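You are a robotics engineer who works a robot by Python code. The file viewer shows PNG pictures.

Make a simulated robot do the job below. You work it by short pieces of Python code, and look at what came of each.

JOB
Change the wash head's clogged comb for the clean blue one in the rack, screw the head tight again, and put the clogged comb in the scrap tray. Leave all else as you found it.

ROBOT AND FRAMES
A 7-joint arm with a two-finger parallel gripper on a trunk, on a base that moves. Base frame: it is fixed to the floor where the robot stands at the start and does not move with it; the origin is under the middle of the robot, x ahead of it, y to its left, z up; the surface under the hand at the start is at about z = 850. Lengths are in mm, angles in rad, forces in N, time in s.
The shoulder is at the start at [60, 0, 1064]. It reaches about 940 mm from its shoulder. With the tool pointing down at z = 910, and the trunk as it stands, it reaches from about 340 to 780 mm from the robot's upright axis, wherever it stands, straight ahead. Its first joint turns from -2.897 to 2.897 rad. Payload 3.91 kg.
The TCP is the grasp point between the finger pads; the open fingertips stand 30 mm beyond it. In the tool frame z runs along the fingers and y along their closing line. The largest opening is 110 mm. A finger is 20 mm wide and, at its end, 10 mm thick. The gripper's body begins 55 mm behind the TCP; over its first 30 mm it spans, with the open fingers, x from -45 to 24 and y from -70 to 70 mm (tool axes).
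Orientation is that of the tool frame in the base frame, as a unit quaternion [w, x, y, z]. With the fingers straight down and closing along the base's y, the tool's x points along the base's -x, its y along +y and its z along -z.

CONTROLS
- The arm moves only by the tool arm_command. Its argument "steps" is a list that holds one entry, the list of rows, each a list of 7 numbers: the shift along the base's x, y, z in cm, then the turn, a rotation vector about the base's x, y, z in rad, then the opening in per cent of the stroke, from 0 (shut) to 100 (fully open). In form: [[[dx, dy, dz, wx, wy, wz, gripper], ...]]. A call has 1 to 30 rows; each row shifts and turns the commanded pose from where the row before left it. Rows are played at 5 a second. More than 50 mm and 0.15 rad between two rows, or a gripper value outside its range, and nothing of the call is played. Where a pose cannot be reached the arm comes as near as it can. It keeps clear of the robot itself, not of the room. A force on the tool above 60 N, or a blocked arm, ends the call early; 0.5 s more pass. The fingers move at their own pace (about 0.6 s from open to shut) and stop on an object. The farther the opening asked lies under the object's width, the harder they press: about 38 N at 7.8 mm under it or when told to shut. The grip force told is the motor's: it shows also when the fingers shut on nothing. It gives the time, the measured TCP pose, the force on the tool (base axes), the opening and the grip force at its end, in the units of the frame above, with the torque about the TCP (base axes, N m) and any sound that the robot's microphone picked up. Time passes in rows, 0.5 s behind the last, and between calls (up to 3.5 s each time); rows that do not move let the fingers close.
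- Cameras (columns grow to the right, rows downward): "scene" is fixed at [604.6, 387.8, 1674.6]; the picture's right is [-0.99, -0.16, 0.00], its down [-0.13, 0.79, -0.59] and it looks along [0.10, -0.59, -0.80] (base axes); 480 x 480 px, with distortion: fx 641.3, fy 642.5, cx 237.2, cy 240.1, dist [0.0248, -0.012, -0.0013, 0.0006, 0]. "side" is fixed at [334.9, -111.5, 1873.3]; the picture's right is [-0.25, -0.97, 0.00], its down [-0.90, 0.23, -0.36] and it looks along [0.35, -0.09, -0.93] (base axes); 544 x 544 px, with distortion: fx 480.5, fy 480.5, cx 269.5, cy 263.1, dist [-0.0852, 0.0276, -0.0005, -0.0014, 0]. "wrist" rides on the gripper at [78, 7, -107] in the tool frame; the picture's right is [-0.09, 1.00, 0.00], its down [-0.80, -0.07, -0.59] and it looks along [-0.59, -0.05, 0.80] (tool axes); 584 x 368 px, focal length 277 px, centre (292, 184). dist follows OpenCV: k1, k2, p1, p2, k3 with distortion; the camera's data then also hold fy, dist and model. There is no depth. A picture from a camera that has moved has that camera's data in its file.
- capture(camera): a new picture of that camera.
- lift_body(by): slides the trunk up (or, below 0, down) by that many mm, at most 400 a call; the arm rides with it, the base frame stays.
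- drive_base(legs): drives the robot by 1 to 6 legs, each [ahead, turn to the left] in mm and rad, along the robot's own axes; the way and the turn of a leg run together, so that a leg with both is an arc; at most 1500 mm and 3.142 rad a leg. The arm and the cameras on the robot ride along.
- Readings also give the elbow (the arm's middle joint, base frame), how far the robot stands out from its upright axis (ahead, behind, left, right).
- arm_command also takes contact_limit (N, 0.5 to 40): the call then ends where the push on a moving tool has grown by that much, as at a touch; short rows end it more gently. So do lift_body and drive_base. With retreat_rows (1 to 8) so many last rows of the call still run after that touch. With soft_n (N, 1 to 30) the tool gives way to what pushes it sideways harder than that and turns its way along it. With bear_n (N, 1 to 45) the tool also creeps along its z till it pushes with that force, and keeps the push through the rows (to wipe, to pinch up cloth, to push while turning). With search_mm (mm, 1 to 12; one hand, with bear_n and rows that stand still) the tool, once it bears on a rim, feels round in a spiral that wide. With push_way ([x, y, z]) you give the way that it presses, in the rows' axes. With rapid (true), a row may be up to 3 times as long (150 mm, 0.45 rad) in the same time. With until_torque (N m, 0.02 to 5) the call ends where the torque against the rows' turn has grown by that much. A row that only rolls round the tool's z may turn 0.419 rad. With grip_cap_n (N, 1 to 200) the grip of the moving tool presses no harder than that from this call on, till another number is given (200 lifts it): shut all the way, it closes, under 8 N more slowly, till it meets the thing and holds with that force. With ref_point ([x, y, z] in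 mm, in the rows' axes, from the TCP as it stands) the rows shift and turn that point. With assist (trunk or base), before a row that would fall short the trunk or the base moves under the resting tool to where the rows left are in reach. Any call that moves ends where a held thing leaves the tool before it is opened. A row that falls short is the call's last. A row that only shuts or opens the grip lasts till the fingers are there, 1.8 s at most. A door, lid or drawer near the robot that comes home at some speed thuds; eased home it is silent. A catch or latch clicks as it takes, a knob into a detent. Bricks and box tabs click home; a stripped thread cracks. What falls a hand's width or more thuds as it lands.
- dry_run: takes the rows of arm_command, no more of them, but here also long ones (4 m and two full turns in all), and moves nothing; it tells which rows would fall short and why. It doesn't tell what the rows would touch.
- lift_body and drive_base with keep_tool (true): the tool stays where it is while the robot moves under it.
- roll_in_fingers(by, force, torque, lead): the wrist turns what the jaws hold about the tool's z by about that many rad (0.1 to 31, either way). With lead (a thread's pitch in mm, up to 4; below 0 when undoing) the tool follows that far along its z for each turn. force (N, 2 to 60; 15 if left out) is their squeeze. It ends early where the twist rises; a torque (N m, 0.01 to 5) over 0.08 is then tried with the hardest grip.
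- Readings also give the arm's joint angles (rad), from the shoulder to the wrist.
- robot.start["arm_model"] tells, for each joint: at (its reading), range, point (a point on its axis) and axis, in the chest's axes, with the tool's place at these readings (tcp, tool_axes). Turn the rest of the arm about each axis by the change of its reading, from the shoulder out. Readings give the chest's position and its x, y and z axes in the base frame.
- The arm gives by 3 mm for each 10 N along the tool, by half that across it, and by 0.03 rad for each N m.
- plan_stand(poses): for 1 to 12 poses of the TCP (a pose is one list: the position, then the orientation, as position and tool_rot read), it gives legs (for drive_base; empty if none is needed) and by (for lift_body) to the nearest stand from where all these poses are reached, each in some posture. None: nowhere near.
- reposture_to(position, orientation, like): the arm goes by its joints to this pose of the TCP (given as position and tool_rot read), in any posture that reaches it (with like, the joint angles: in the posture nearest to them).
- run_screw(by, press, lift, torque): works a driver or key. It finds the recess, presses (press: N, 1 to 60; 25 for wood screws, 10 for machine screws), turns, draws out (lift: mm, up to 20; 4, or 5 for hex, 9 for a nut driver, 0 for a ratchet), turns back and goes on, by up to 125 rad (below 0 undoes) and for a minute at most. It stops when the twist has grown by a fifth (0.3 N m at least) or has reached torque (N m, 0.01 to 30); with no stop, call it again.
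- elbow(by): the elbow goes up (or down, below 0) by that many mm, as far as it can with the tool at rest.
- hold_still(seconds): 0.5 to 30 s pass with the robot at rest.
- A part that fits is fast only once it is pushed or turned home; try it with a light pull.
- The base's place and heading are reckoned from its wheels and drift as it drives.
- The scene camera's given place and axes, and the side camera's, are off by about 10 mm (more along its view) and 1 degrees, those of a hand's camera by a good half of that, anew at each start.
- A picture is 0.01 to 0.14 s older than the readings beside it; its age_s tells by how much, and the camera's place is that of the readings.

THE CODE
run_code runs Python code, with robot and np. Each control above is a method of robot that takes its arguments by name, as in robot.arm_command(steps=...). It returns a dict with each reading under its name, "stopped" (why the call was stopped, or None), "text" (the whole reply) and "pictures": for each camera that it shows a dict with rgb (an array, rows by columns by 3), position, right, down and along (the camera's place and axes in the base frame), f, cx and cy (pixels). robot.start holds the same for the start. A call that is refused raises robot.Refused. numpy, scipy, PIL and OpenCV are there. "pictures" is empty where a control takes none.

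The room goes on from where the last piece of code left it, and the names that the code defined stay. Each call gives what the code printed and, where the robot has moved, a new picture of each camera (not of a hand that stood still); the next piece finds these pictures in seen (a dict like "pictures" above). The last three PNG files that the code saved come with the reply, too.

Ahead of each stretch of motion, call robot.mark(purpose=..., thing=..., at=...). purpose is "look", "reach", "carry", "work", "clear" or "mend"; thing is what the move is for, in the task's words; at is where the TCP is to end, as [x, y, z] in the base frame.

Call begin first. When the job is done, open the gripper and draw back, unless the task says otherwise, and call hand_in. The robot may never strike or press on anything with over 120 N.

Request:
begin()

```text
The code runs in /workdir/runs/start0.
time_s: 0.0
position: [411.0, -30.1, 1154.1]
tool_rot: [0.0, 0.0, 1.0, 0.0]
ft_force: [0.1, 0.3, 0.5]
wrist_torque: [0.0, -0.02, -0.01]
gripper_width: 110.0
grasp_force: 0.1
joint angles: [0.045, -0.072, -0.038, 1.998, -0.003, 1.215, -0.084]
elbow: [71.0, -1.5, 1445.2]
trunk travel left (down, up): [-509.0, 101.0]
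robot x, y, heading: [0.2, -0.7, -0.005]
stands out: [456.0, 250.0, 258.0, 258.0]
chest position: [-0.8, -0.9, 1063.9]
chest axes: [[1.0, 0.0, 0.0], [0.0, 1.0, -0.0001], [0.0, 0.0001, 1.0]]
at 0 s; pictures: scene, wrist, side
```

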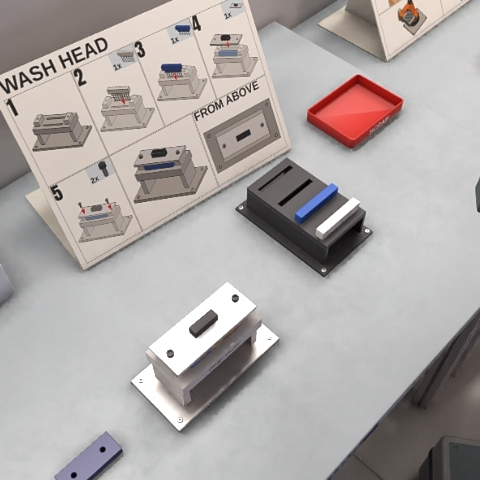

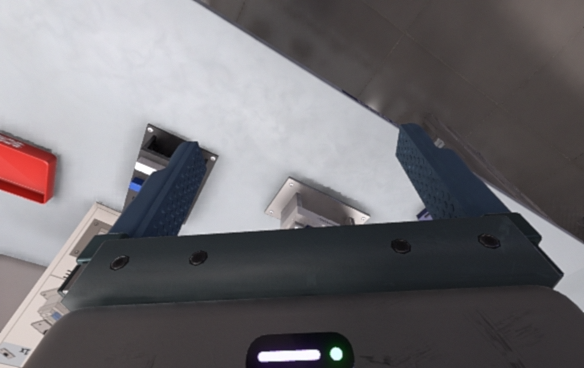

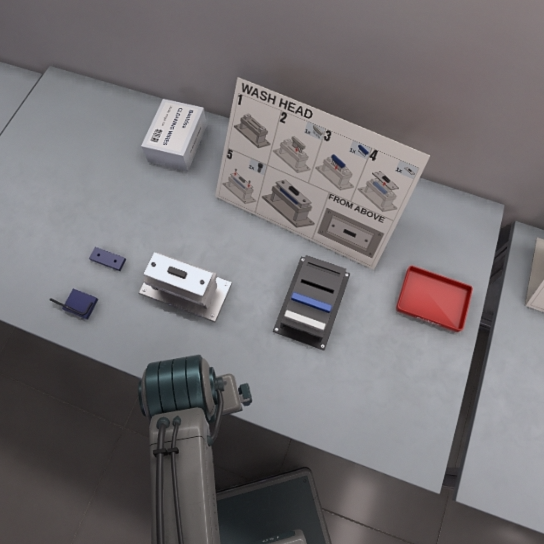

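```python
from PIL import Image
import cv2, json
st=robot.start
print(st.keys())
for k,v in st.items():
    if k not in('pictures','text'): print(k,v)
for c,p in st['pictures'].items():
    print(c,{k:v for k,v in p.items() if k!='rgb'})
def crop(p,box,s,name):
    im=Image.fromarray(p['rgb'] if isinstance(p,dict) else p).crop(box)
    im=im.resize((int(im.width*s),int(im.height*s)),Image.LANCZOS); im.save(name)
P=st['pictures']
crop(P['scene'],(0,0,300,280),4,'a.png')
crop(P['scene'],(40,260,300,480),4,'b.png')
crop(P['side'],(30,220,270,350),5,'c.png')
```

```text
dict_keys(['stopped', 'text', 'time_s', 'position', 'tool_rot', 'ft_force', 'wrist_torque', 'gripper_width', 'grasp_force', 'joint angles', 'elbow', 'trunk travel left (down, up)', 'robot x, y, heading', 'stands out', 'chest position', 'chest axes', 'pictures', 'arm_model'])
stopped None
time_s 0.0
position [411.0, -30.1, 1154.1]
tool_rot [0.0, 0.0, 1.0, 0.0]
ft_force [0.1, 0.3, 0.5]
wrist_torque [0.0, -0.02, -0.01]
gripper_width 110.0
grasp_force 0.1
joint angles [0.045, -0.072, -0.038, 1.998, -0.003, 1.215, -0.084]
elbow [71.0, -1.5, 1445.2]
trunk travel left (down, up) [-509.0, 101.0]
robot x, y, heading [0.2, -0.7, -0.005]
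stands out [456.0, 250.0, 258.0, 258.0]
chest position [-0.8, -0.9, 1063.9]
chest axes [[1.0, 0.0, 0.0], [0.0, 1.0, -0.0001], [0.0, 0.0001, 1.0]]
arm_model {'at': [0.04608, -0.07103, -0.03822, 1.99805, -0.00297, 1.2144, -0.08325], 'range': [[-2.86234, 2.86234], [-1.46608, 2.05949], [-2.56563, 2.56563], [0.03491, 2.56563], [-2.86234, 2.86234], [-2.00713, 2.00713], [-3.00197, 3.00197]], 'point': [[60.0, -0.1, -159.9], [60.0, -0.1, 0.1], [51.9, 0.3, 113.8], [70.6, -2.0, 381.8], [188.4, -12.0, 378.1], [410.6, -30.5, 295.1], [410.6, -30.5, 225.1]], 'axis': [[0.0, 0.0001, -1.0], [0.0461, 0.9989, 0.0001], [-0.0708, 0.0032, 0.9975], [0.0841, 0.9965, 0.0028], [0.9339, -0.0778, -0.3489], [0.0831, 0.9965, 0.0], [0.0, 0.0, -1.0]], 'slides': [False, False, False, False, False, False, False], 'tcp': [410.6, -30.5, 90.1], 'tool_axes': [[-1.0, 0.0, 0.0], [0.0, 1.0, 0.0], [0.0, 0.0, -1.0]]}
scene {'position': array([ 604.6,  387.8, 1674.6]), 'right': array([-0.987 , -0.1606,  0.    ]), 'down': array([-0.1292,  0.794 , -0.5941]), 'along': array([ 0.0954, -0.5864, -0.8044]), 'f': 641.3, 'cx': 237.2, 'cy': 240.1, 'fy': 642.5, 'dist': array([ 0.0248, -0.012 , -0.0013,  0.0006,  0.    ]), 'model': 'radial', 'age_s': 0.093}
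wrist {'position': array([ 333.4,  -23.6, 1260.8]), 'right': array([8.640e-02, 9.962e-01, 6.000e-04]), 'down': array([ 0.8015, -0.0698,  0.594 ]), 'along': array([ 0.5918, -0.0508, -0.8045]), 'f': 276.6, 'cx': 292.0, 'cy': 184.0, 'age_s': 0.047}
side {'position': array([ 334.9, -111.5, 1873.3]), 'right': array([-0.2454, -0.9694,  0.    ]), 'down': array([-0.9045,  0.229 , -0.3599]), 'along': array([ 0.3489, -0.0883, -0.933 ]), 'f': 480.5, 'cx': 269.5, 'cy': 263.1, 'fy': 480.5, 'dist': array([-0.0852,  0.0276, -0.0005, -0.0014,  0.    ]), 'model': 'radial', 'age_s': 0.055}
at 0 s; pictures: a.png, b.png, c.png
```

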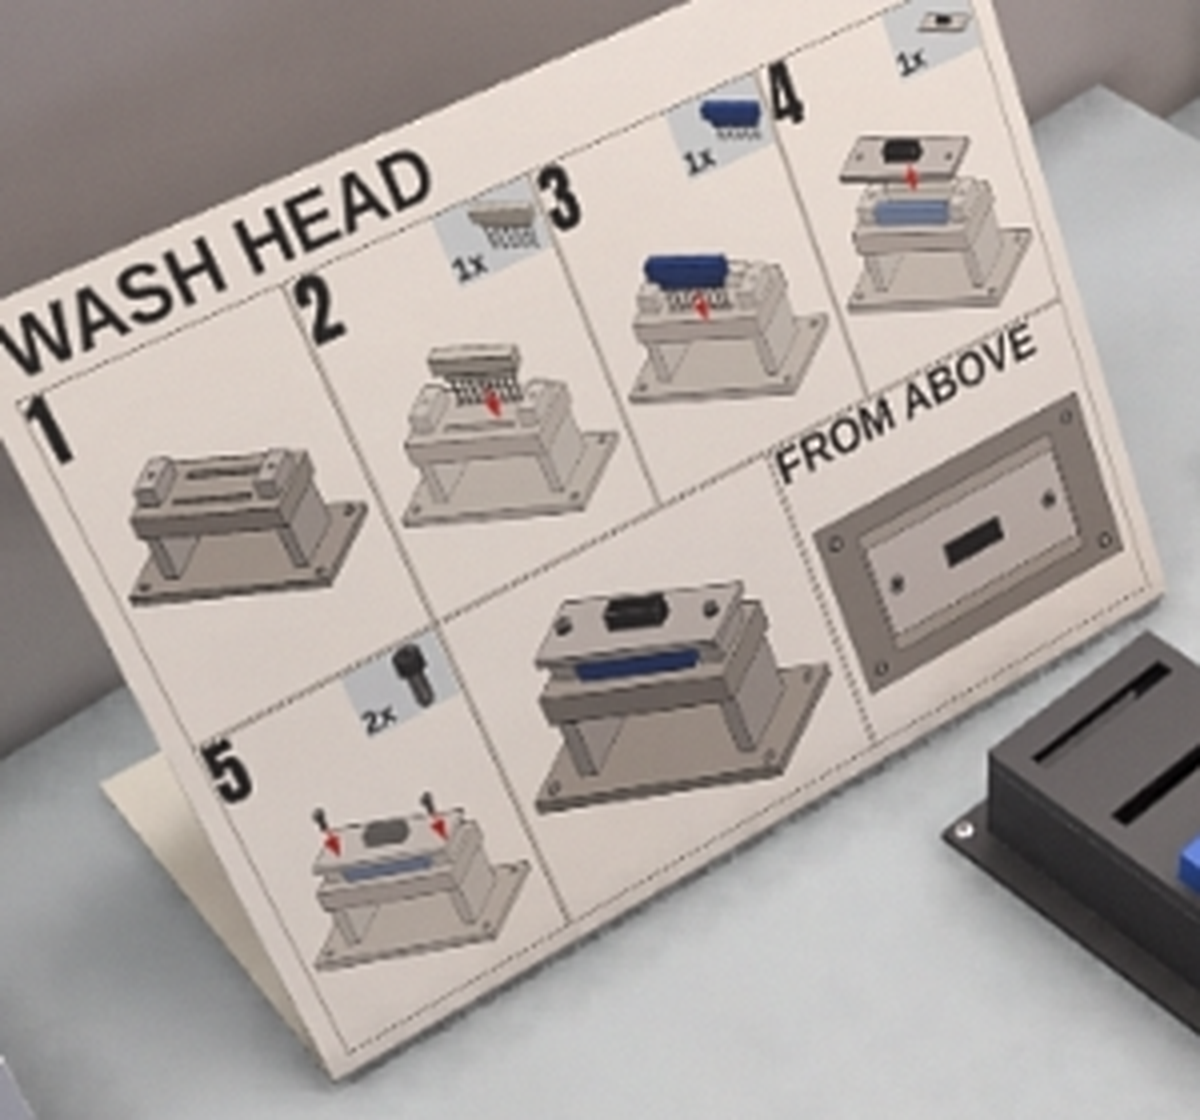

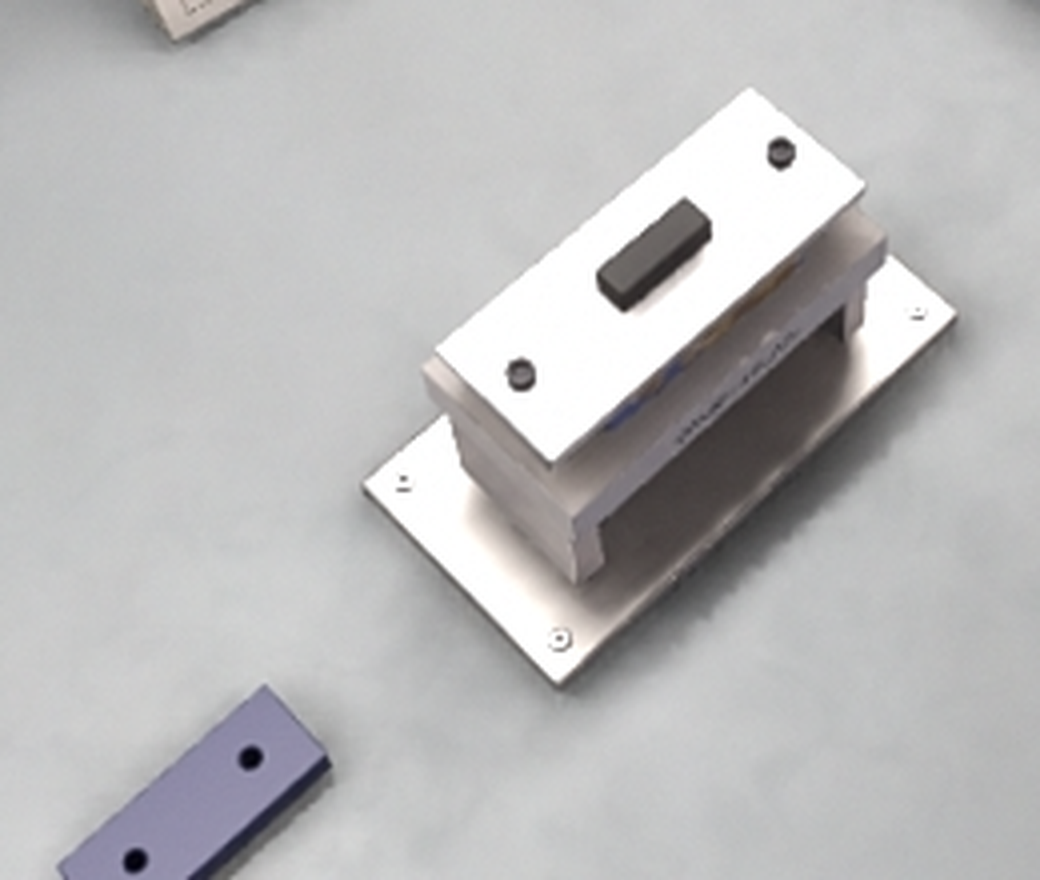

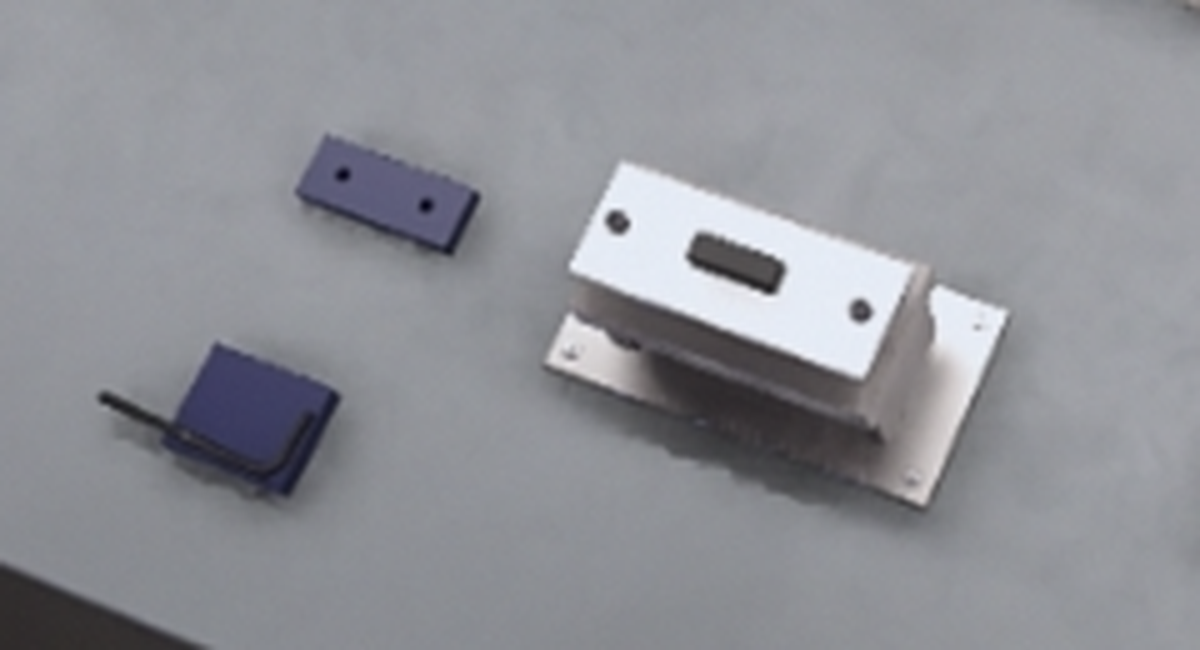

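```python
crop(P['side'],(40,275,110,330),16,'a.png')
crop(P['side'],(200,60,440,280),5,'b.png')
crop(P['scene'],(220,60,420,290),5,'c.png')
```

```text
at 0 s; pictures: a.png, b.png, c.png
```

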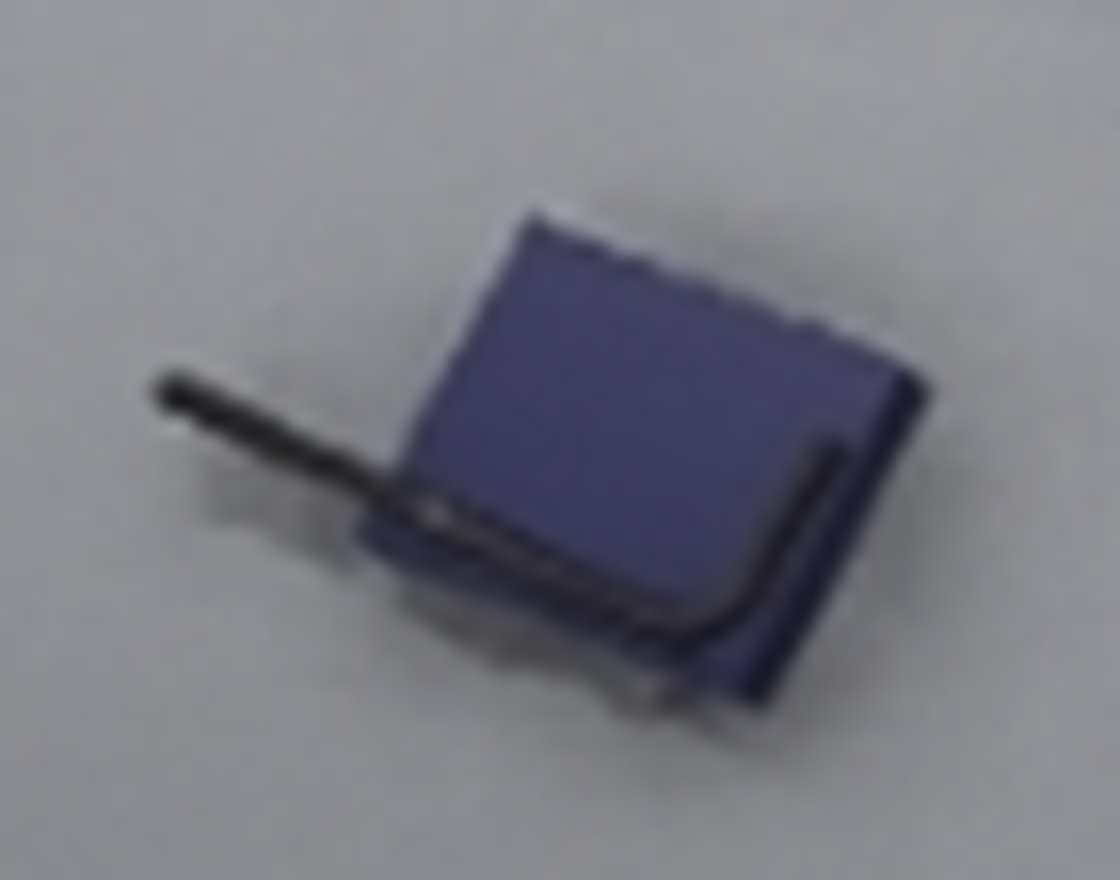

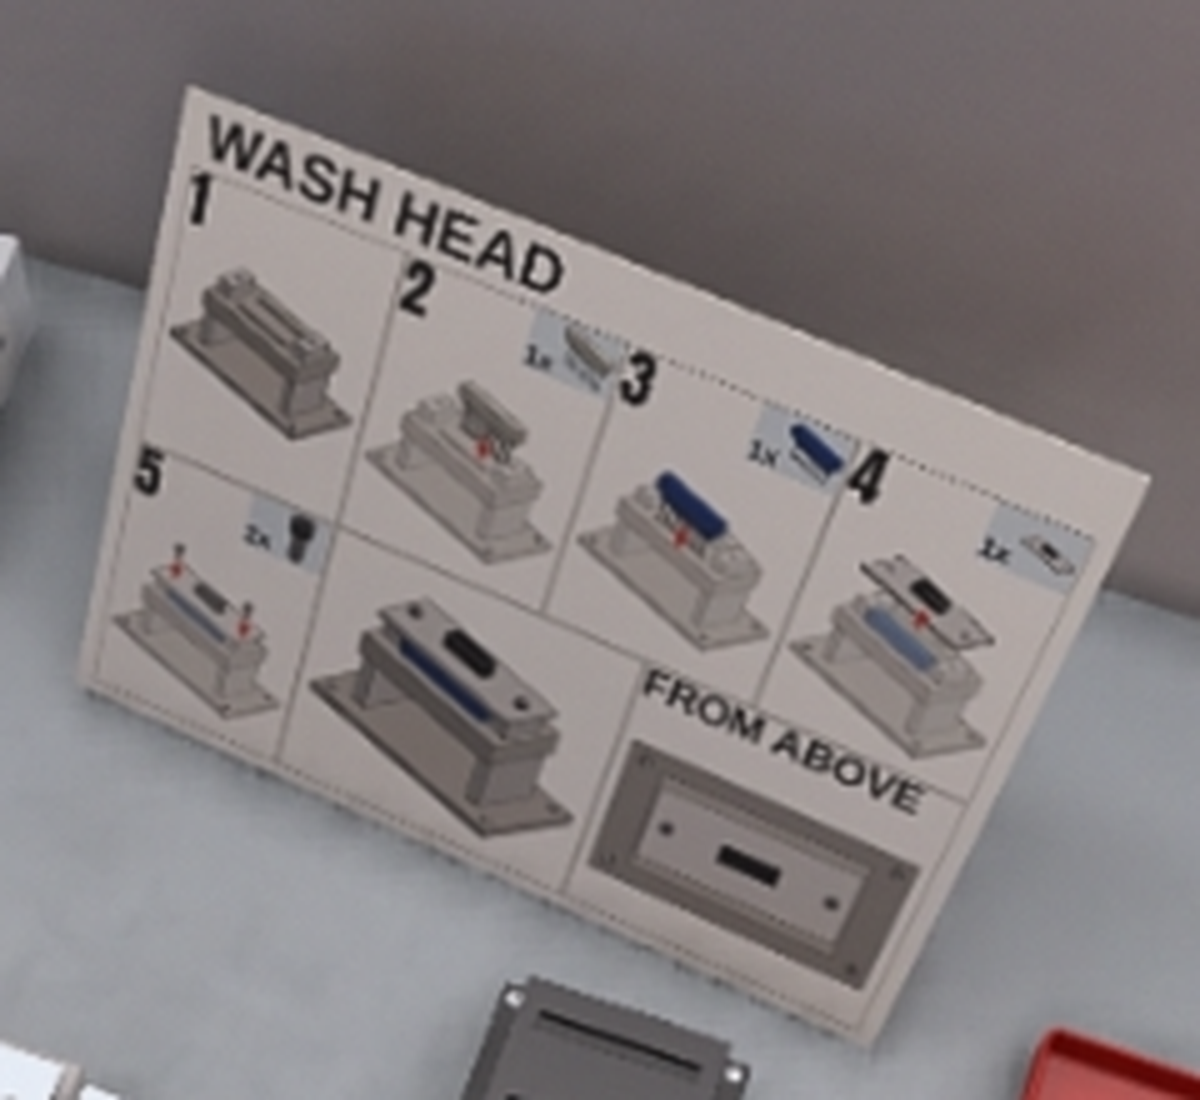

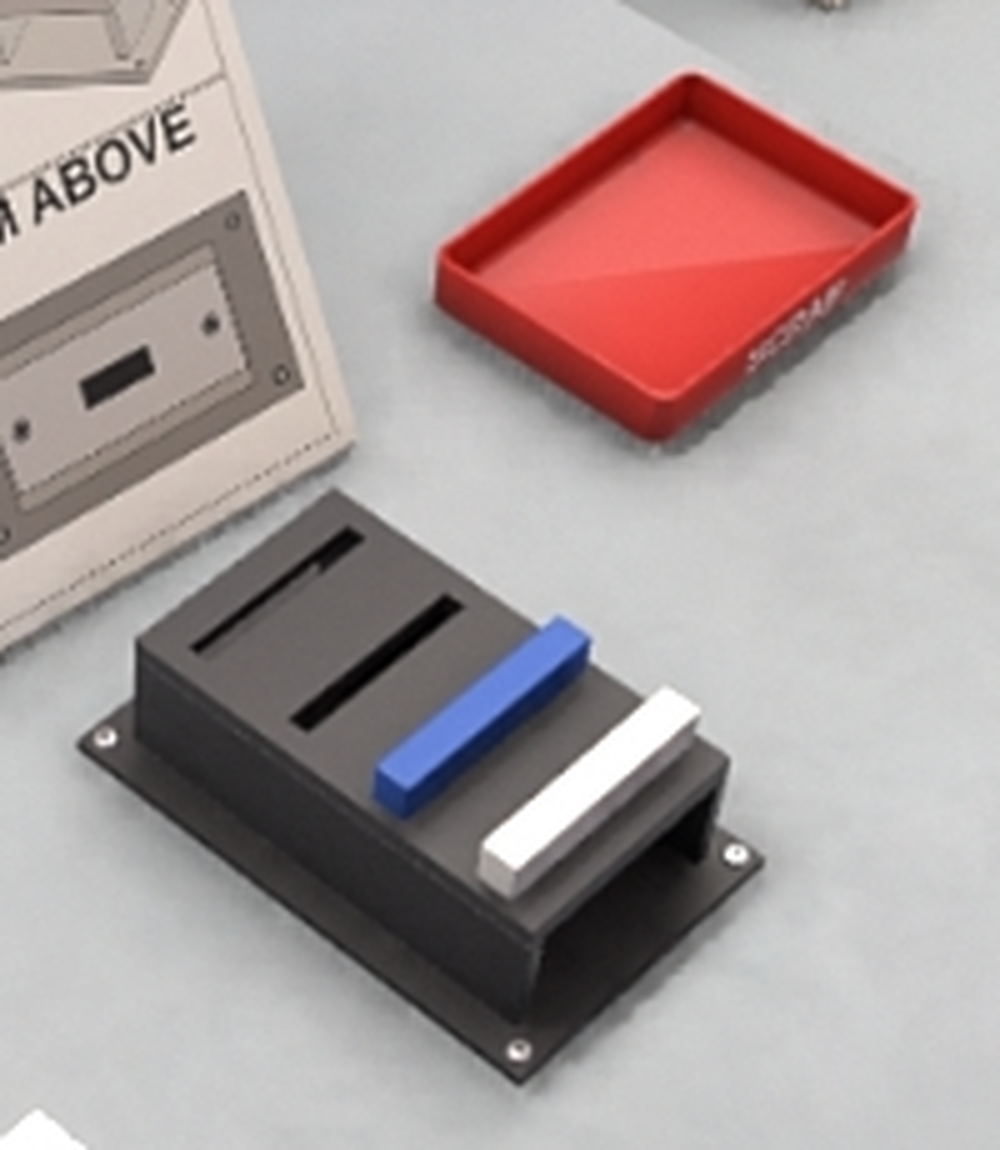

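```python
from scipy.spatial.transform import Rotation as Rot
from scipy.optimize import least_squares
np.set_printoptions(precision=2,suppress=True,linewidth=150)
def camR(p):
    R=np.array([p['right'],p['down'],p['along']],float)
    u,s,vt=np.linalg.svd(R); return u@vt
def Kd(p):
    K=np.array([[p['f'],0,p['cx']],[0,p.get('fy',p['f']),p['cy']],[0,0,1.]])
    return K,np.array(p.get('dist',np.zeros(5)),float)
def ray(p,uv):
    K,d=Kd(p)
    n=cv2.undistortPoints(np.array([[uv]],float),K,d)[0,0]
    v=camR(p).T@np.array([n[0],n[1],1]); return np.array(p['position'],float),v/np.linalg.norm(v)
def proj(p,X):
    K,d=Kd(p); X=np.atleast_2d(np.array(X,float))
    Xc=(X-p['position'])@camR(p).T
    return cv2.projectPoints(Xc,np.zeros(3),np.zeros(3),K,d)[0][:,0].squeeze()
def onz(p,uv,z):
    o,v=ray(p,uv); return o+v*(z-o[2])/v[2]
def tri(obs):
    A=np.zeros((3,3));b=np.zeros(3)
    for p,uv in obs:
        o,v=ray(p,uv);M=np.eye(3)-np.outer(v,v);A+=M;b+=M@o
    X=np.linalg.solve(A,b)
    return X,[np.round(proj(p,X)-uv,1) for p,uv in obs]
from PIL import ImageDraw
def gcrop(p,box,s,name,step=10,pts=None,gamma=1):
    a=p['rgb'] if isinstance(p,dict) else p
    if gamma!=1: a=(255*(a/255.)**gamma).astype(np.uint8)
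    im=Image.fromarray(a).crop(box)
    im=im.resize((int(im.width*s),int(im.height*s)),Image.BICUBIC)
    d=ImageDraw.Draw(im)
    for x in range((box[0]//step+1)*step,box[2],step):
        X=(x-box[0]+.5)*s; d.line([(X,0),(X,8)],fill=(255,255,0)); d.text((X+2,8),str(x),fill=(255,255,0))
    for y in range((box[1]//step+1)*step,box[3],step):
        Y=(y-box[1]+.5)*s; d.line([(0,Y),(8,Y)],fill=(255,255,0)); d.text((10,Y-5),str(y),fill=(255,255,0))
    if pts is not None:
        for u,v in np.atleast_2d(pts):
            X=(u-box[0]+.5)*s;Y=(v-box[1]+.5)*s
            d.line([(X-4,Y),(X+4,Y)],fill=(255,0,0));d.line([(X,Y-4),(X,Y+4)],fill=(255,0,0))
    im.save(name)
def px(box,s,X,Y): return (box[0]+X/s-.5, box[1]+Y/s-.5)
S0,D0,W0=P['scene'],P['side'],P['wrist']
sb=lambda X,Y:px((40,260),4,X,Y)
db=lambda X,Y:px((30,220),5,X,Y)
feat={'screwL':(sb(521,373),db(617,221)),'screwR':(sb(781,152),db(861,310)),
'covFL':(sb(553,461),db(570,268)),'covFR':(sb(866,184),db(862,379)),'covBL':(sb(436,350),db(623,161)),'covBR':(sb(750,87),db(914,266)),
'holeR':(sb(250,757),db(426,205)),'holeL':(sb(135,860),db(343,174)),
'bFL':(sb(559,638),db(571,351)),'bFR':(sb(917,312),db(913,478)),'cFL':(sb(560,682),db(544,362)),'cFR':(sb(957,314),db(925,505))}
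for k,(a,b) in feat.items(): print(k,*tri([(S0,a),(D0,b)]))
gcrop(D0,(260,240,480,360),5,'a.png')
gcrop(W0,(100,100,450,250),3.5,'b.png',20)
```

```text
screwL [747.18  37.3  932.82] [array([1.1, 0.8]), array([ 0.1, -0.8])]
screwR [679.85 -54.76 937.39] [array([0.1, 0. ]), array([ 0., -0.])]
covFL [732.91  61.5  925.91] [array([0.3, 0.2]), array([ 0. , -0.3])]
covFR [650.73 -48.89 934.95] [array([-0.4, -0.3]), array([-0. ,  0.3])]
covBL [776.74  31.22 927.09] [array([1.3, 0.9]), array([ 0.1, -1. ])]
covBR [694.56 -79.92 934.98] [array([0.2, 0.1]), array([ 0. , -0.2])]
holeR [822.63 139.52 831.91] [array([1.8, 1.3]), array([ 0.1, -1.2])]
holeL [849.87 176.73 829.34] [array([2.1, 1.5]), array([ 0.1, -1.4])]
bFL [732.31  83.95 833.49] [array([0.8, 0.6]), array([ 0.1, -0.6])]
bFR [631.35 -55.12 840.05] [array([-0.8, -0.6]), array([-0.1,  0.6])]
cFL [729.93  97.54 831.48] [array([0.2, 0.1]), array([ 0. , -0.1])]
cFR [617.54 -57.42 839.33] [array([-1.2, -0.9]), array([-0.2,  1. ])]
at 0 s; pictures: a.png, b.png
```

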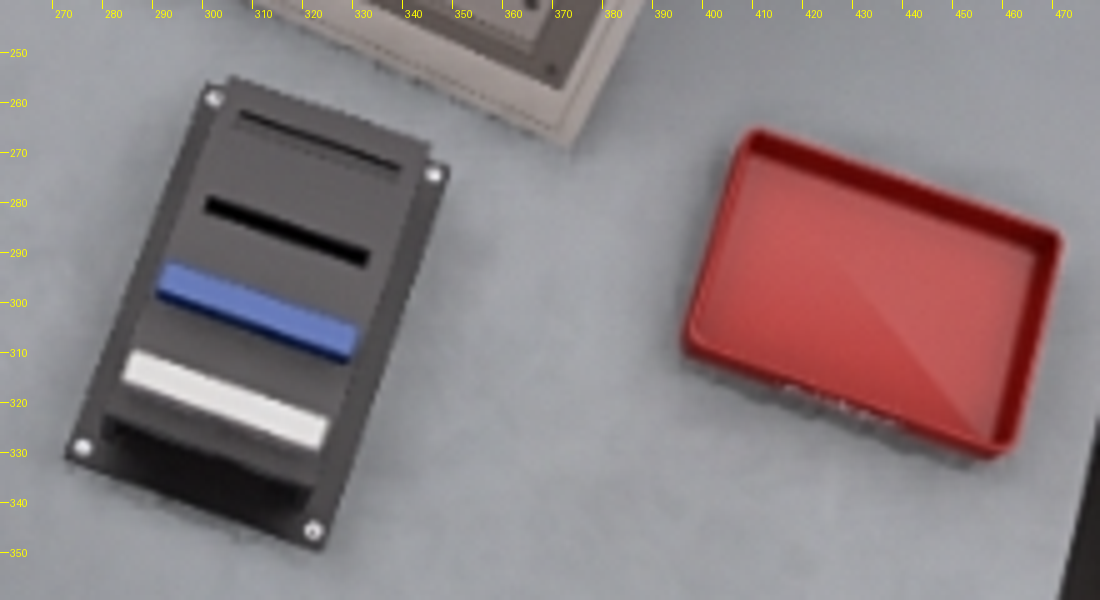

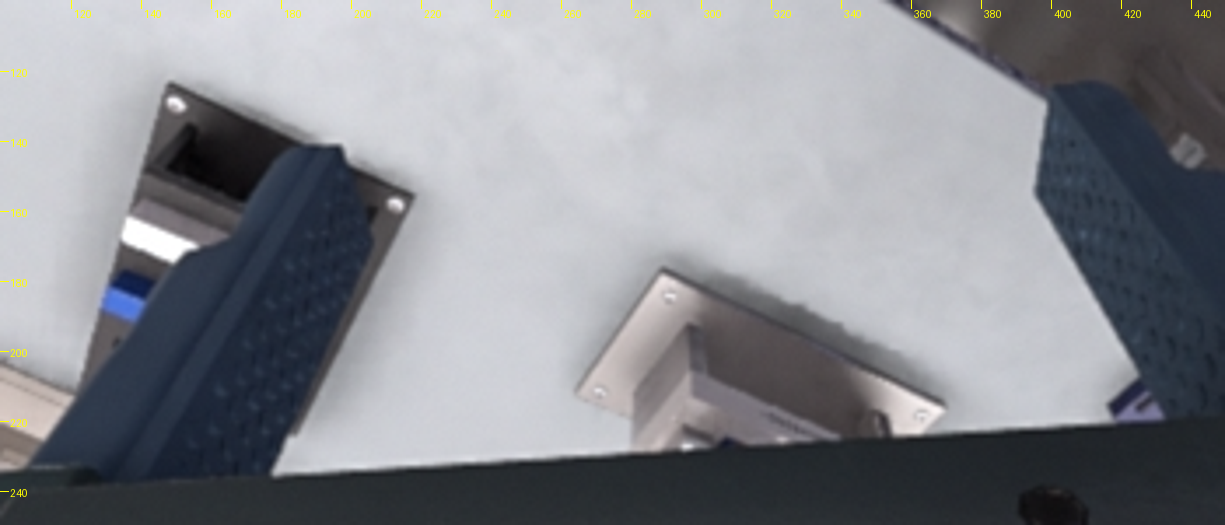

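```python
gcrop(W0,(90,110,230,250),8,'a.png',10,gamma=0.6)
gcrop(W0,(380,110,520,250),8,'b.png',10,gamma=0.6)
gcrop(D0,(100,330,400,544),4,'c.png',20,gamma=0.6)
```

```text
at 0 s; pictures: a.png, b.png, c.png
```

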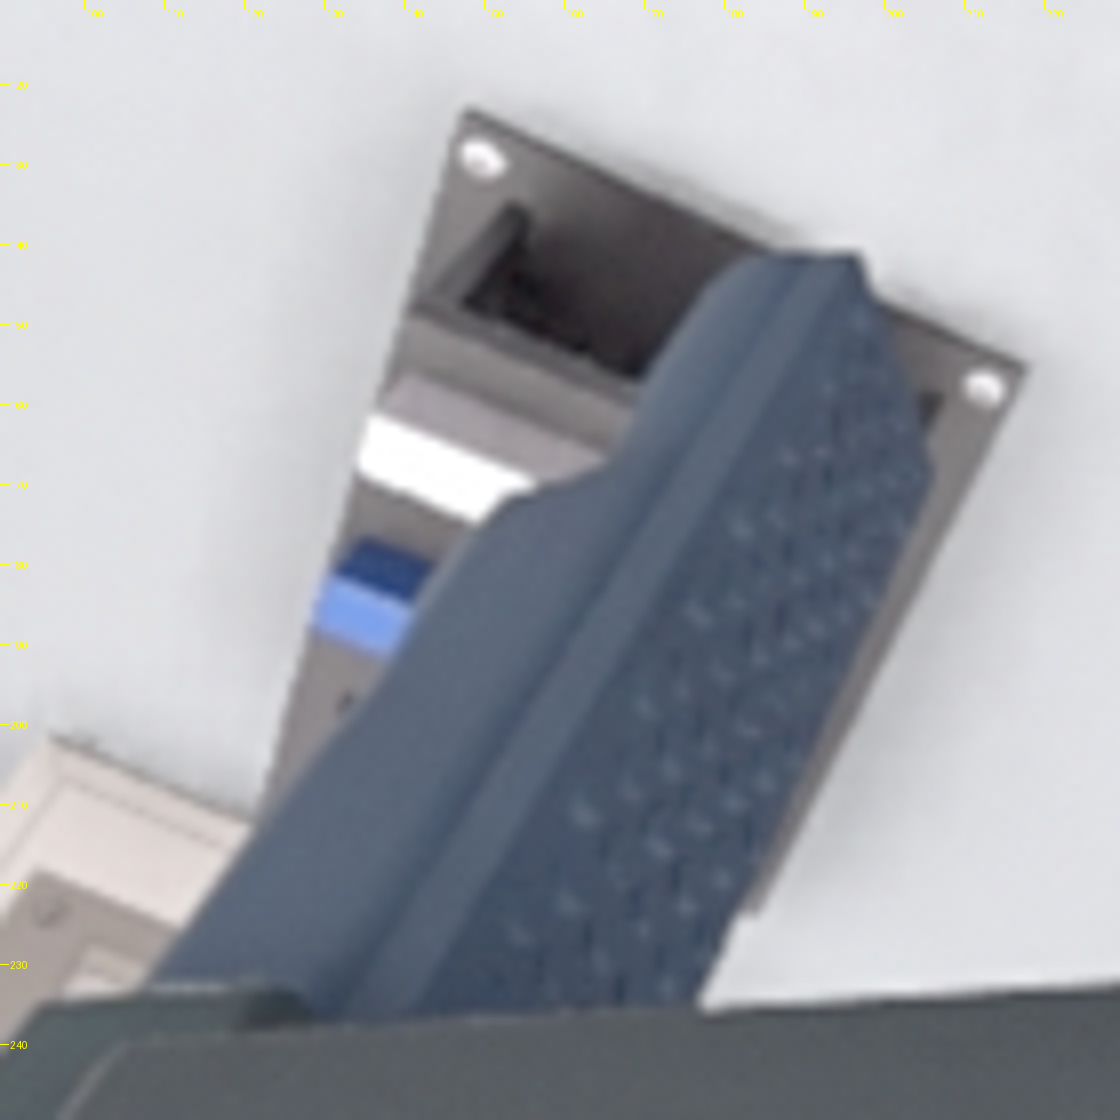

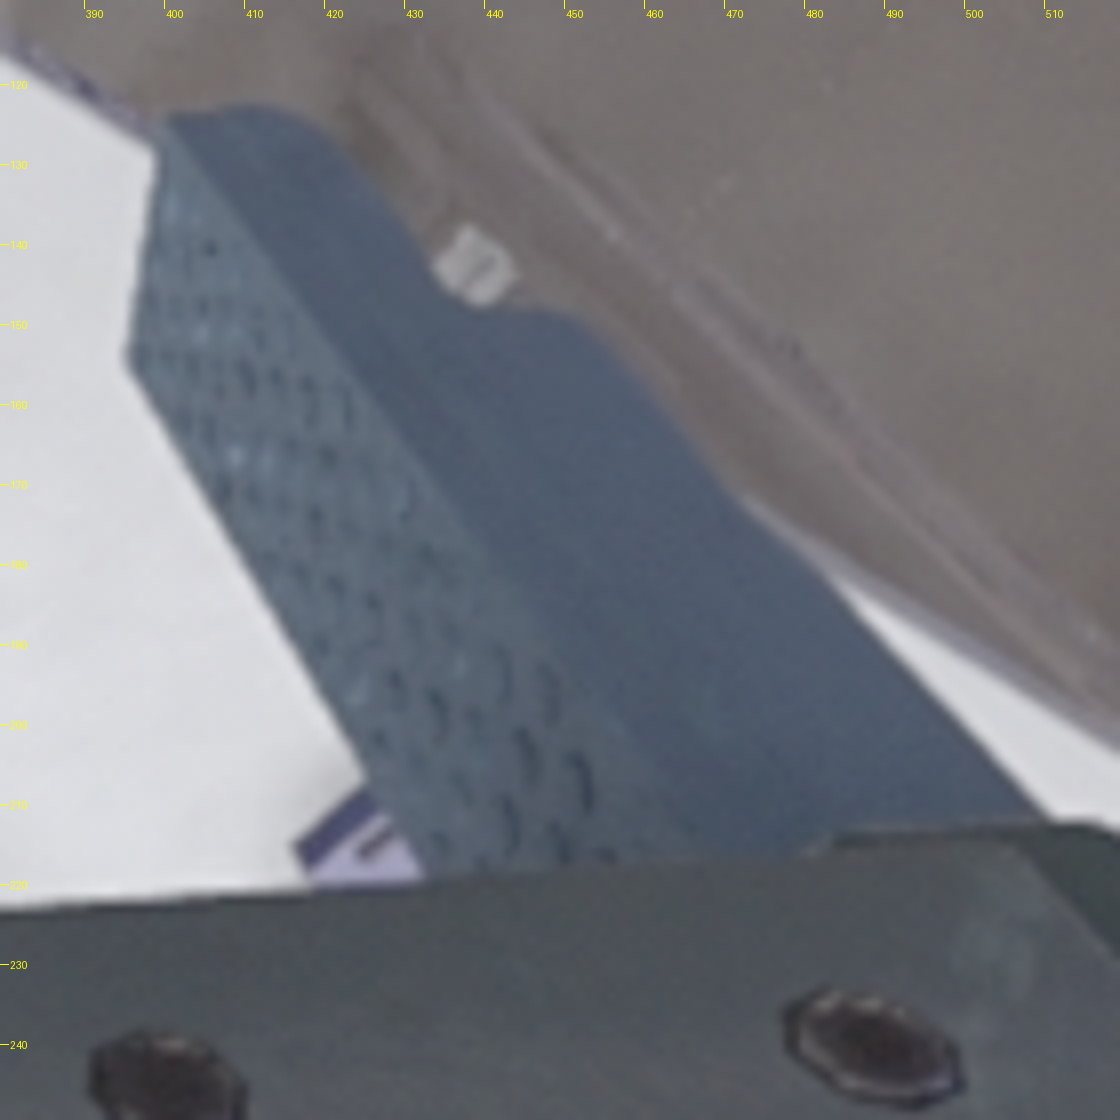

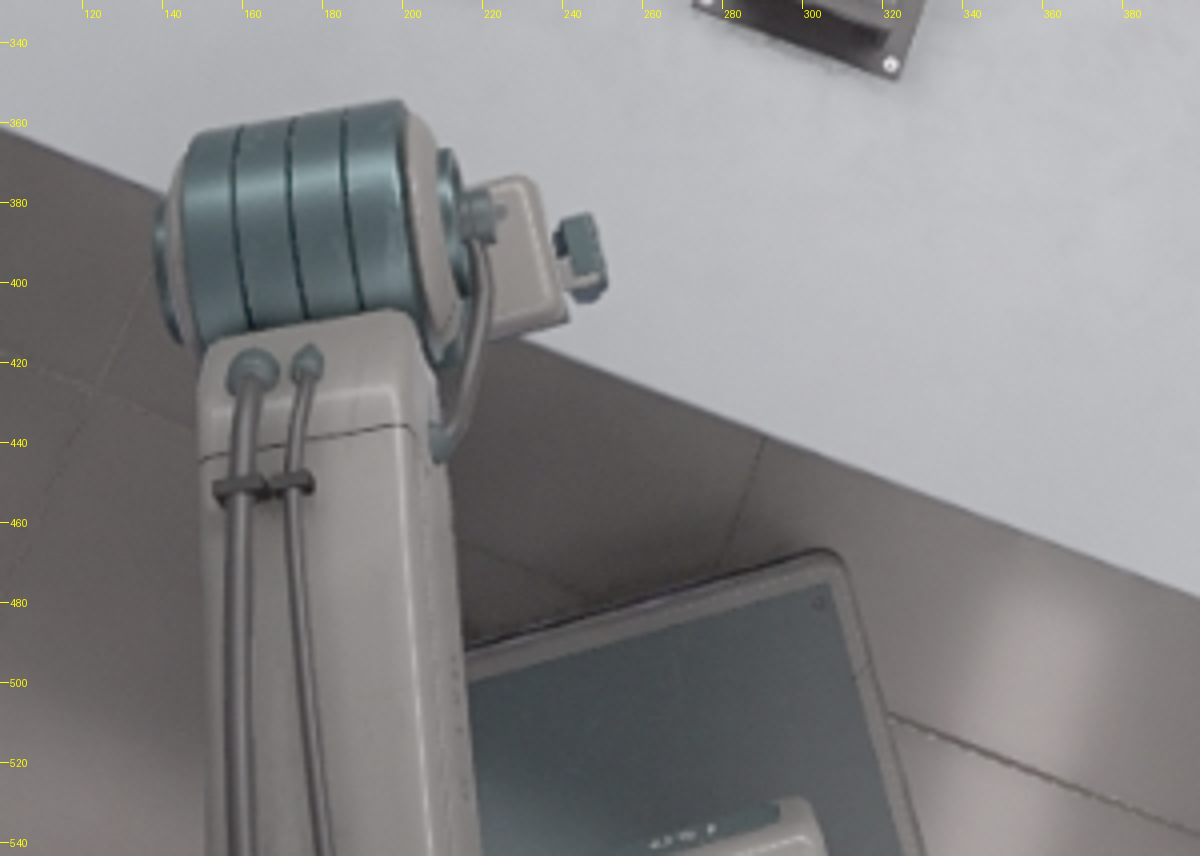

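```python
def q2R(q): return Rot.from_quat([q[1],q[2],q[3],q[0]]).as_matrix()
def R2q(R):
    q=Rot.from_matrix(R).as_quat(); return [q[3],q[0],q[1],q[2]]
R0=q2R(st['tool_rot']);p0=np.array(st['position'])
cT=R0.T@(W0['position']-p0); cR=camR(W0)@R0   # camera in tool frame (rows)
print(cT,cR)
def adj(p,d):
    q=dict(p); R=camR(p); q['position']=p['position']+R.T@d[:3]
    R2=Rot.from_rotvec(d[3:6]).as_matrix()@R
    q['right'],q['down'],q['along']=R2; return q
toolcam={'position':cT,'right':cR[0],'down':cR[1],'along':cR[2],'f':W0['f'],'cx':W0['cx'],'cy':W0['cy']}
fing=[([10,-55,30],px((90,110),8,860,252)),([-10,-55,30],px((90,110),8,934,468)),([10,55,30],px((380,110),8,163,116)),([-10,55,30],px((380,110),8,125,357))]
for X,uv in fing: print(proj(toolcam,X),uv)
IM={'S0':('scene',S0),'D0':('side',D0),'W0':('wrist',W0)}
OBS={k:{'S0':a,'D0':b} for k,(a,b) in feat.items() if k not in('cFL','cFR')}
sc=lambda X,Y:px((220,60),5,X,Y); dc=lambda X,Y:px((260,240),5,X,Y); wc=lambda X,Y:px((100,100),3.5,X,Y)
OBS['bFL']['W0']=wc(922,414);OBS['bFR']['W0']=wc(669,296)
OBS['bBR']={'D0':db(981,321),'W0':wc(599,392)}
OBS['rFL']={'S0':sc(518,1049),'D0':dc(82,447),'W0':wc(395,204)}
OBS['rFR']={'S0':sc(736,853),'D0':dc(313,530),'W0':wc(176,104)}
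OBS['rBL']={'S0':sc(105,736),'D0':dc(214,97)}
OBS['whFR']={'S0':sc(701,711),'D0':dc(320,449),'W0':wc(129,216)}
OBS['whBR']={'S0':sc(667,686),'D0':dc(330,421),'W0':wc(121,240)}
OBS['whFL']={'S0':sc(514,872),'D0':dc(123,378)}
OBS['whBL']={'S0':sc(481,843),'D0':dc(134,350)}
OBS['blFR']={'S0':sc(591,639),'D0':dc(351,356),'W0':wc(108,286)}
OBS['blBR']={'S0':sc(558,615),'D0':dc(360,328),'W0':wc(100,309)}
OBS['blFL']={'S0':sc(406,792),'D0':dc(157,287)}
OBS['blBL']={'S0':sc(375,766),'D0':dc(168,261)}
OBS['trFL']={'S0':sc(660,400),'D0':dc(690,328)}
OBS['trFR']={'S0':sc(915,203),'D0':dc(1008,451)}
OBS['trBR']={'S0':sc(693,72),'D0':dc(1059,233)}
OBS['trBL']={'S0':sc(440,252),'D0':dc(749,130)}
OBS['shR']={'S0':sc(355,443),'D0':dc(567,148),'W0':px((90,110),8,50,736)}
OBS['shL']={'S0':px((0,0),4,337,1080),'D0':px((200,60),5,80,686)}
ZG=[['screwL','screwR'],['covFL','covFR','covBL','covBR'],['holeL','holeR'],['bFL','bFR','bBR','rFL','rFR','rBL'],['whFR','whBR','whFL','whBL','blFR','blBR','blFL','blBL'],['trFL','trFR','trBR','trBL'],['shR','shL']]
def BA(extra=None,verbose=True):
    names=list(OBS); X0=np.array([tri([(IM[i][1],uv) for i,uv in OBS[n].items()])[0] for n in names])
    def unpack(x): return {'scene':x[0:6],'side':x[6:12],'wrist':x[12:18]},dict(zip(names,x[18:].reshape(-1,3)))
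    byim={i:[n for n in names if i in OBS[n]] for i in IM}
    def res(x):
        D,X=unpack(x);r=[]
        sg=np.array([8,8,14,.012,.012,.012])
        r+=[D['scene']/sg,D['side']/sg,D['wrist']/(sg*.55)]
        for i,(t,p) in IM.items():
            if byim[i]:
                r.append(((proj(adj(p,D[t]),[X[n] for n in byim[i]])-np.array([OBS[n][i] for n in byim[i]]))/.4).ravel())
        tc=adj(toolcam,D['wrist'])
        r.append(((proj(tc,[f[0] for f in fing])-np.array([f[1] for f in fing]))/1.0).ravel())
        for g in ZG:
            z=np.array([X[n][2] for n in g]); r.append((z-z.mean())/.4)
        if extra: r.append(np.array(extra(X)))
        return np.concatenate(r)
    s=least_squares(res,np.r_[np.zeros(18),X0.ravel()],x_scale='jac',loss='soft_l1',f_scale=2)
    D,X=unpack(s.x)
    if verbose:
        print('cost',s.cost); 
        for k in D: print(k,D[k][:3],np.degrees(D[k][3:]))
        for n in names: print(n,X[n],[(i,tuple(np.round(proj(adj(IM[i][1],D[IM[i][0]]),X[n])-uv,1).tolist())) for i,uv in OBS[n].items()])
        print(proj(adj(toolcam,D['wrist']),[f[0] for f in fing])-np.array([f[1] for f in fing]))
    return D,X
DD,XX=BA()
```

```text
[  77.6    6.5 -106.7] [[-0.09  1.   -0.  ]
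 [-0.8  -0.07 -0.59]
 [-0.59 -0.05  0.8 ]]
[191.71 142.95] (197.0, 141.0)
[201.8  172.78] (206.25, 168.0)
[393.4  126.99] (399.875, 124.0)
[388.86 159.05] (395.125, 154.125)
cost 20.52190900611406
scene [-3.59  3.97 18.03] [-0.48  0.01  0.31]
side [ 1.14  2.35 -9.37] [-0.39  0.14 -0.68]
wrist [-3.63  1.72  0.68] [ 0.08 -0.15 -0.07]
screwL [748.14  37.7  947.33] [('S0', (0.0, 0.0)), ('D0', (0.0, -0.1))]
screwR [682.95 -53.59 947.32] [('S0', (0.0, 0.0)), ('D0', (-0.0, -0.1))]
covFL [733.16  62.14 943.11] [('S0', (-0.1, -0.3)), ('D0', (-0.3, 0.5))]
covFR [654.41 -48.32 943.32] [('S0', (-0.1, 0.2)), ('D0', (0.4, 0.1))]
covBL [776.69  32.06 943.08] [('S0', (0.1, -0.2)), ('D0', (-0.3, -0.1))]
covBR [697.78 -79.1  943.24] [('S0', (0.0, 0.1)), ('D0', (0.2, -0.1))]
holeR [819.23 137.4  857.22] [('S0', (-0.0, -0.0)), ('D0', (0.0, 0.0))]
holeL [844.7  173.48 857.21] [('S0', (-0.1, -0.0)), ('D0', (-0.0, 0.1))]
bFL [732.66  83.14 854.09] [('S0', (0.0, 0.3)), ('D0', (0.3, -0.1)), ('W0', (-0.1, 0.1))]
bFR [634.81 -53.93 854.05] [('S0', (-0.2, -0.2)), ('D0', (0.1, 0.1)), ('W0', (0.2, -0.2))]
bBR [698.99 -99.52 854.02] [('D0', (0.1, -0.0)), ('W0', (0.1, -0.0))]
rFL [ 568.66 -182.5   853.93] [('S0', (0.2, 0.0)), ('D0', (0.3, 0.1)), ('W0', (0.2, 0.4))]
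rFR [ 507.38 -268.71  854.  ] [('S0', (-0.0, 0.1)), ('D0', (-0.0, 0.1)), ('W0', (-0.1, 0.2))]
rBL [ 712.43 -283.34  853.98] [('S0', (0.0, -0.1)), ('D0', (-0.1, 0.0))]
whFR [ 528.34 -271.4   916.01] [('S0', (-0.1, 0.1)), ('D0', (-0.2, 0.1)), ('W0', (-0.3, 0.0))]
whBR [ 539.09 -279.36  916.12] [('S0', (-0.1, 0.2)), ('D0', (-0.0, -0.3)), ('W0', (-0.2, -0.2))]
whFL [ 578.54 -201.35  915.94] [('S0', (0.1, -0.1)), ('D0', (-0.2, -0.0))]
whBL [ 589.   -209.73  916.05] [('S0', (0.1, 0.2)), ('D0', (0.2, -0.2))]
blFR [ 562.87 -295.57  915.88] [('S0', (0.2, -0.1)), ('D0', (-0.2, 0.1)), ('W0', (-0.0, 0.2))]
blBR [ 573.86 -303.63  916.08] [('S0', (0.0, -0.1)), ('D0', (0.2, -0.2)), ('W0', (0.2, -0.3))]
blFL [ 612.8  -225.76  915.96] [('S0', (0.0, -0.1)), ('D0', (-0.1, -0.0))]
blBL [ 622.89 -233.76  916.01] [('S0', (0.1, 0.1)), ('D0', (0.0, -0.2))]
trFL [ 545.43 -451.66  871.03] [('S0', (-0.3, -0.4)), ('D0', (-0.2, 0.7))]
trFR [ 458.6  -568.49  871.  ] [('S0', (0.3, -0.0)), ('D0', (-0.1, -0.3))]
trBR [ 543.72 -629.77  871.06] [('S0', (-0.2, -0.2)), ('D0', (-0.1, 0.4))]
trBL [ 627.74 -512.06  871.18] [('S0', (-0.1, 0.4)), ('D0', (0.4, -0.1))]
shR [ 647.94 -435.26  848.36] [('S0', (-0.1, -0.0)), ('D0', (0.1, 0.0)), ('W0', (0.1, -0.1))]
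shL [ 928.19 -125.04  848.28] [('S0', (0.2, 0.0)), ('D0', (-0.2, -0.3))]
[[-0.06 -1.67]
 [ 0.45  1.55]
 [-0.07 -0.97]
 [-0.39  1.35]]
at 0 s; pictures: none, as the robot has not moved
```

```python
def C(name,p): return adj(p,DD[name])
S,D_,W=C('scene',S0),C('side',D0),C('wrist',W0)
u=XX['bFL']-XX['bFR'];u[2]=0;u/=np.linalg.norm(u);n=np.array([u[1],-u[0],0]);ez=np.array([0,0,1.])
print(u,n,np.degrees(np.arctan2(u[1],u[0])))
T=lambda X:np.array([np.dot(X,u),np.dot(X,n),X[2]])
for k in XX: print(k,T(XX[k]))
kb=lambda X,Y:px((40,275),16,X,Y)
wb=lambda X,Y:px((380,110),8,X,Y)
print('blk BR top',tri([(D_,kb(898,372)),(W,wb(306,872))]))
print('blk BR bot',tri([(D_,kb(932,390)),(W,wb(291,848))]))
print('tip',tri([(D_,kb(828,440)),(W,wb(358,858))]))
for nm,xy,z in [('BL',(533,212),858),('BR',(898,372),858),('BRb',(932,390),848),('FRb',(762,712),848),('FLb',(360,545),848),('end',(152,384),860),('mid',(600,590),860),('tip',(828,437),860),('sh',(755,570),860)]:
    X=onz(D_,kb(*xy),z);print(nm,X,T(X))
for uv in [(0,320),(100,361),(400,478),(442,492)]: print('edge',T(onz(D_,uv,848)))
am=st['arm_model']
def FK(q,full=False):
    R=np.eye(3);t=np.zeros(3);pts=[];axs=[]
    for i in range(7):
        a=np.array(am['axis'][i]);a/=np.linalg.norm(a);p=np.array(am['point'][i])
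        pts.append(R@p+t);axs.append(R@a)
        Ri=Rot.from_rotvec(a*(q[i]-am['at'][i])).as_matrix()
        t=R@(p-Ri@p)+t;R=R@Ri
    P_=R@np.array(am['tcp'])+t;R_=R@np.array(am['tool_axes']).T
    return (P_,R_,np.array(pts),np.array(axs)) if full else (P_,R_)
def rect(p,z,ur,nr,s):
    U,N=np.meshgrid(np.arange(ur[1],ur[0],-1/s),np.arange(nr[1],nr[0],-1/s))
    X=U[...,None]*u+N[...,None]*n+z*ez
    uv=proj(p,X.reshape(-1,3)).reshape(*U.shape,2).astype(np.float32)
    return cv2.remap(p['rgb'],uv[...,0],uv[...,1],cv2.INTER_CUBIC)
def rectshow(p,z,ur,nr,s,name,step=10,gamma=1,pts=None):
    a=rect(p,z,ur,nr,s); a=(255*(a/255.)**gamma).astype(np.uint8); im=Image.fromarray(a);d=ImageDraw.Draw(im)
    for x in np.arange(np.ceil(ur[0]/step)*step,ur[1],step):
        X=(ur[1]-x)*s; d.line([(X,0),(X,8)],fill=(255,255,0)); d.text((X+2,8),'%g'%x,fill=(255,0,0))
    for y in np.arange(np.ceil(nr[0]/step)*step,nr[1],step):
        Y=(nr[1]-y)*s; d.line([(0,Y),(8,Y)],fill=(255,255,0)); d.text((10,Y-5),'%g'%y,fill=(255,0,0))
    if pts is not None:
        for q in pts:
            X=(ur[1]-q[0])*s;Y=(nr[1]-q[1])*s
            d.line([(X-5,Y),(X+5,Y)],fill=(255,0,0));d.line([(X,Y-5),(X,Y+5)],fill=(255,0,0))
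    im.save(name)
def avg(cam,k=8):
    ps=[robot.capture(camera=cam)['pictures'][cam] for _ in range(k)]
    p=dict(ps[-1]);p['rgb']=np.mean([q['rgb'] for q in ps],0).round().astype(np.uint8);return p
Da=avg('side',8)
print(np.std(Da['rgb'].astype(float)-D0['rgb']))
rectshow(C('side',Da),860,(570,710),(420,620),6,'a.png',gamma=.6)
```

```text
[0.58 0.81 0.  ] [ 0.81 -0.58  0.  ] 54.47995258238031
screwL [465.35 587.01 947.33]
screwR [353.17 587.   947.32]
covFL [476.53 560.63 943.11]
covFR [340.88 560.7  943.32]
covBL [477.34 613.54 943.08]
covBR [341.02 613.88 943.24]
holeR [587.8  586.95 857.22]
holeL [631.96 586.72 857.21]
bFL [493.33 548.01 854.09]
bFR [324.92 548.01 854.05]
bBR [325.1  626.74 854.02]
rFL [181.85 568.87 853.93]
rFR [ 76.08 569.08 854.  ]
rBL [183.3  744.47 853.98]
whFR [ 86.07 587.71 916.01]
whBR [ 85.83 601.08 916.12]
whFL [172.24 587.86 915.94]
whBL [171.5  601.24 916.05]
blFR [ 86.46 629.85 915.88]
blBR [ 86.28 643.48 916.08]
blFL [172.29 629.93 915.96]
blBL [171.64 642.79 916.01]
trFL [-50.73 706.34 871.03]
trFR [-196.26  703.55  871.  ]
trBR [-196.68  808.43  871.06]
trBL [-52.06 808.43 871.18]
shR [ 22.18 780.24 848.36]
shL [437.49 828.11 848.28]
blk BR top (array([740.03, 192.05, 858.27]), [array([ 0.1, -0.1]), array([ 0.1, -0. ])])
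blk BR bot (array([739.02, 190.39, 850.64]), [array([-0.1,  0.1]), array([-0.1,  0. ])])
tip (array([730.37, 200.99, 864.15]), [array([ 0.2, -0.1]), array([ 0.3, -0.1])])
BL [777.32 240.7  858.  ] [647.53 492.83 858.  ]
BR [740.06 192.37 858.  ] [586.54 490.58 858.  ]
BRb [740.16 190.91 848.  ] [585.41 491.5  848.  ]
FRb [699.18 220.69 848.  ] [585.83 440.86 848.  ]
FLb [738.13 274.12 848.  ] [651.95 441.51 848.  ]
end [764.74 296.48 860.  ] [685.61 450.18 860.  ]
mid [718.2  237.02 860.  ] [610.17 446.84 860.  ]
tip [732.26 202.71 860.  ] [590.43 478.22 860.  ]
sh [715.54 215.24 860.  ] [590.91 457.33 860.  ]
edge [774.09 365.62 848.  ]
edge [514.38 367.61 848.  ]
edge [-157.48  369.95  848.  ]
edge [-244.51  373.01  848.  ]
0.862592660253597
at 0 s; pictures: a.png
```

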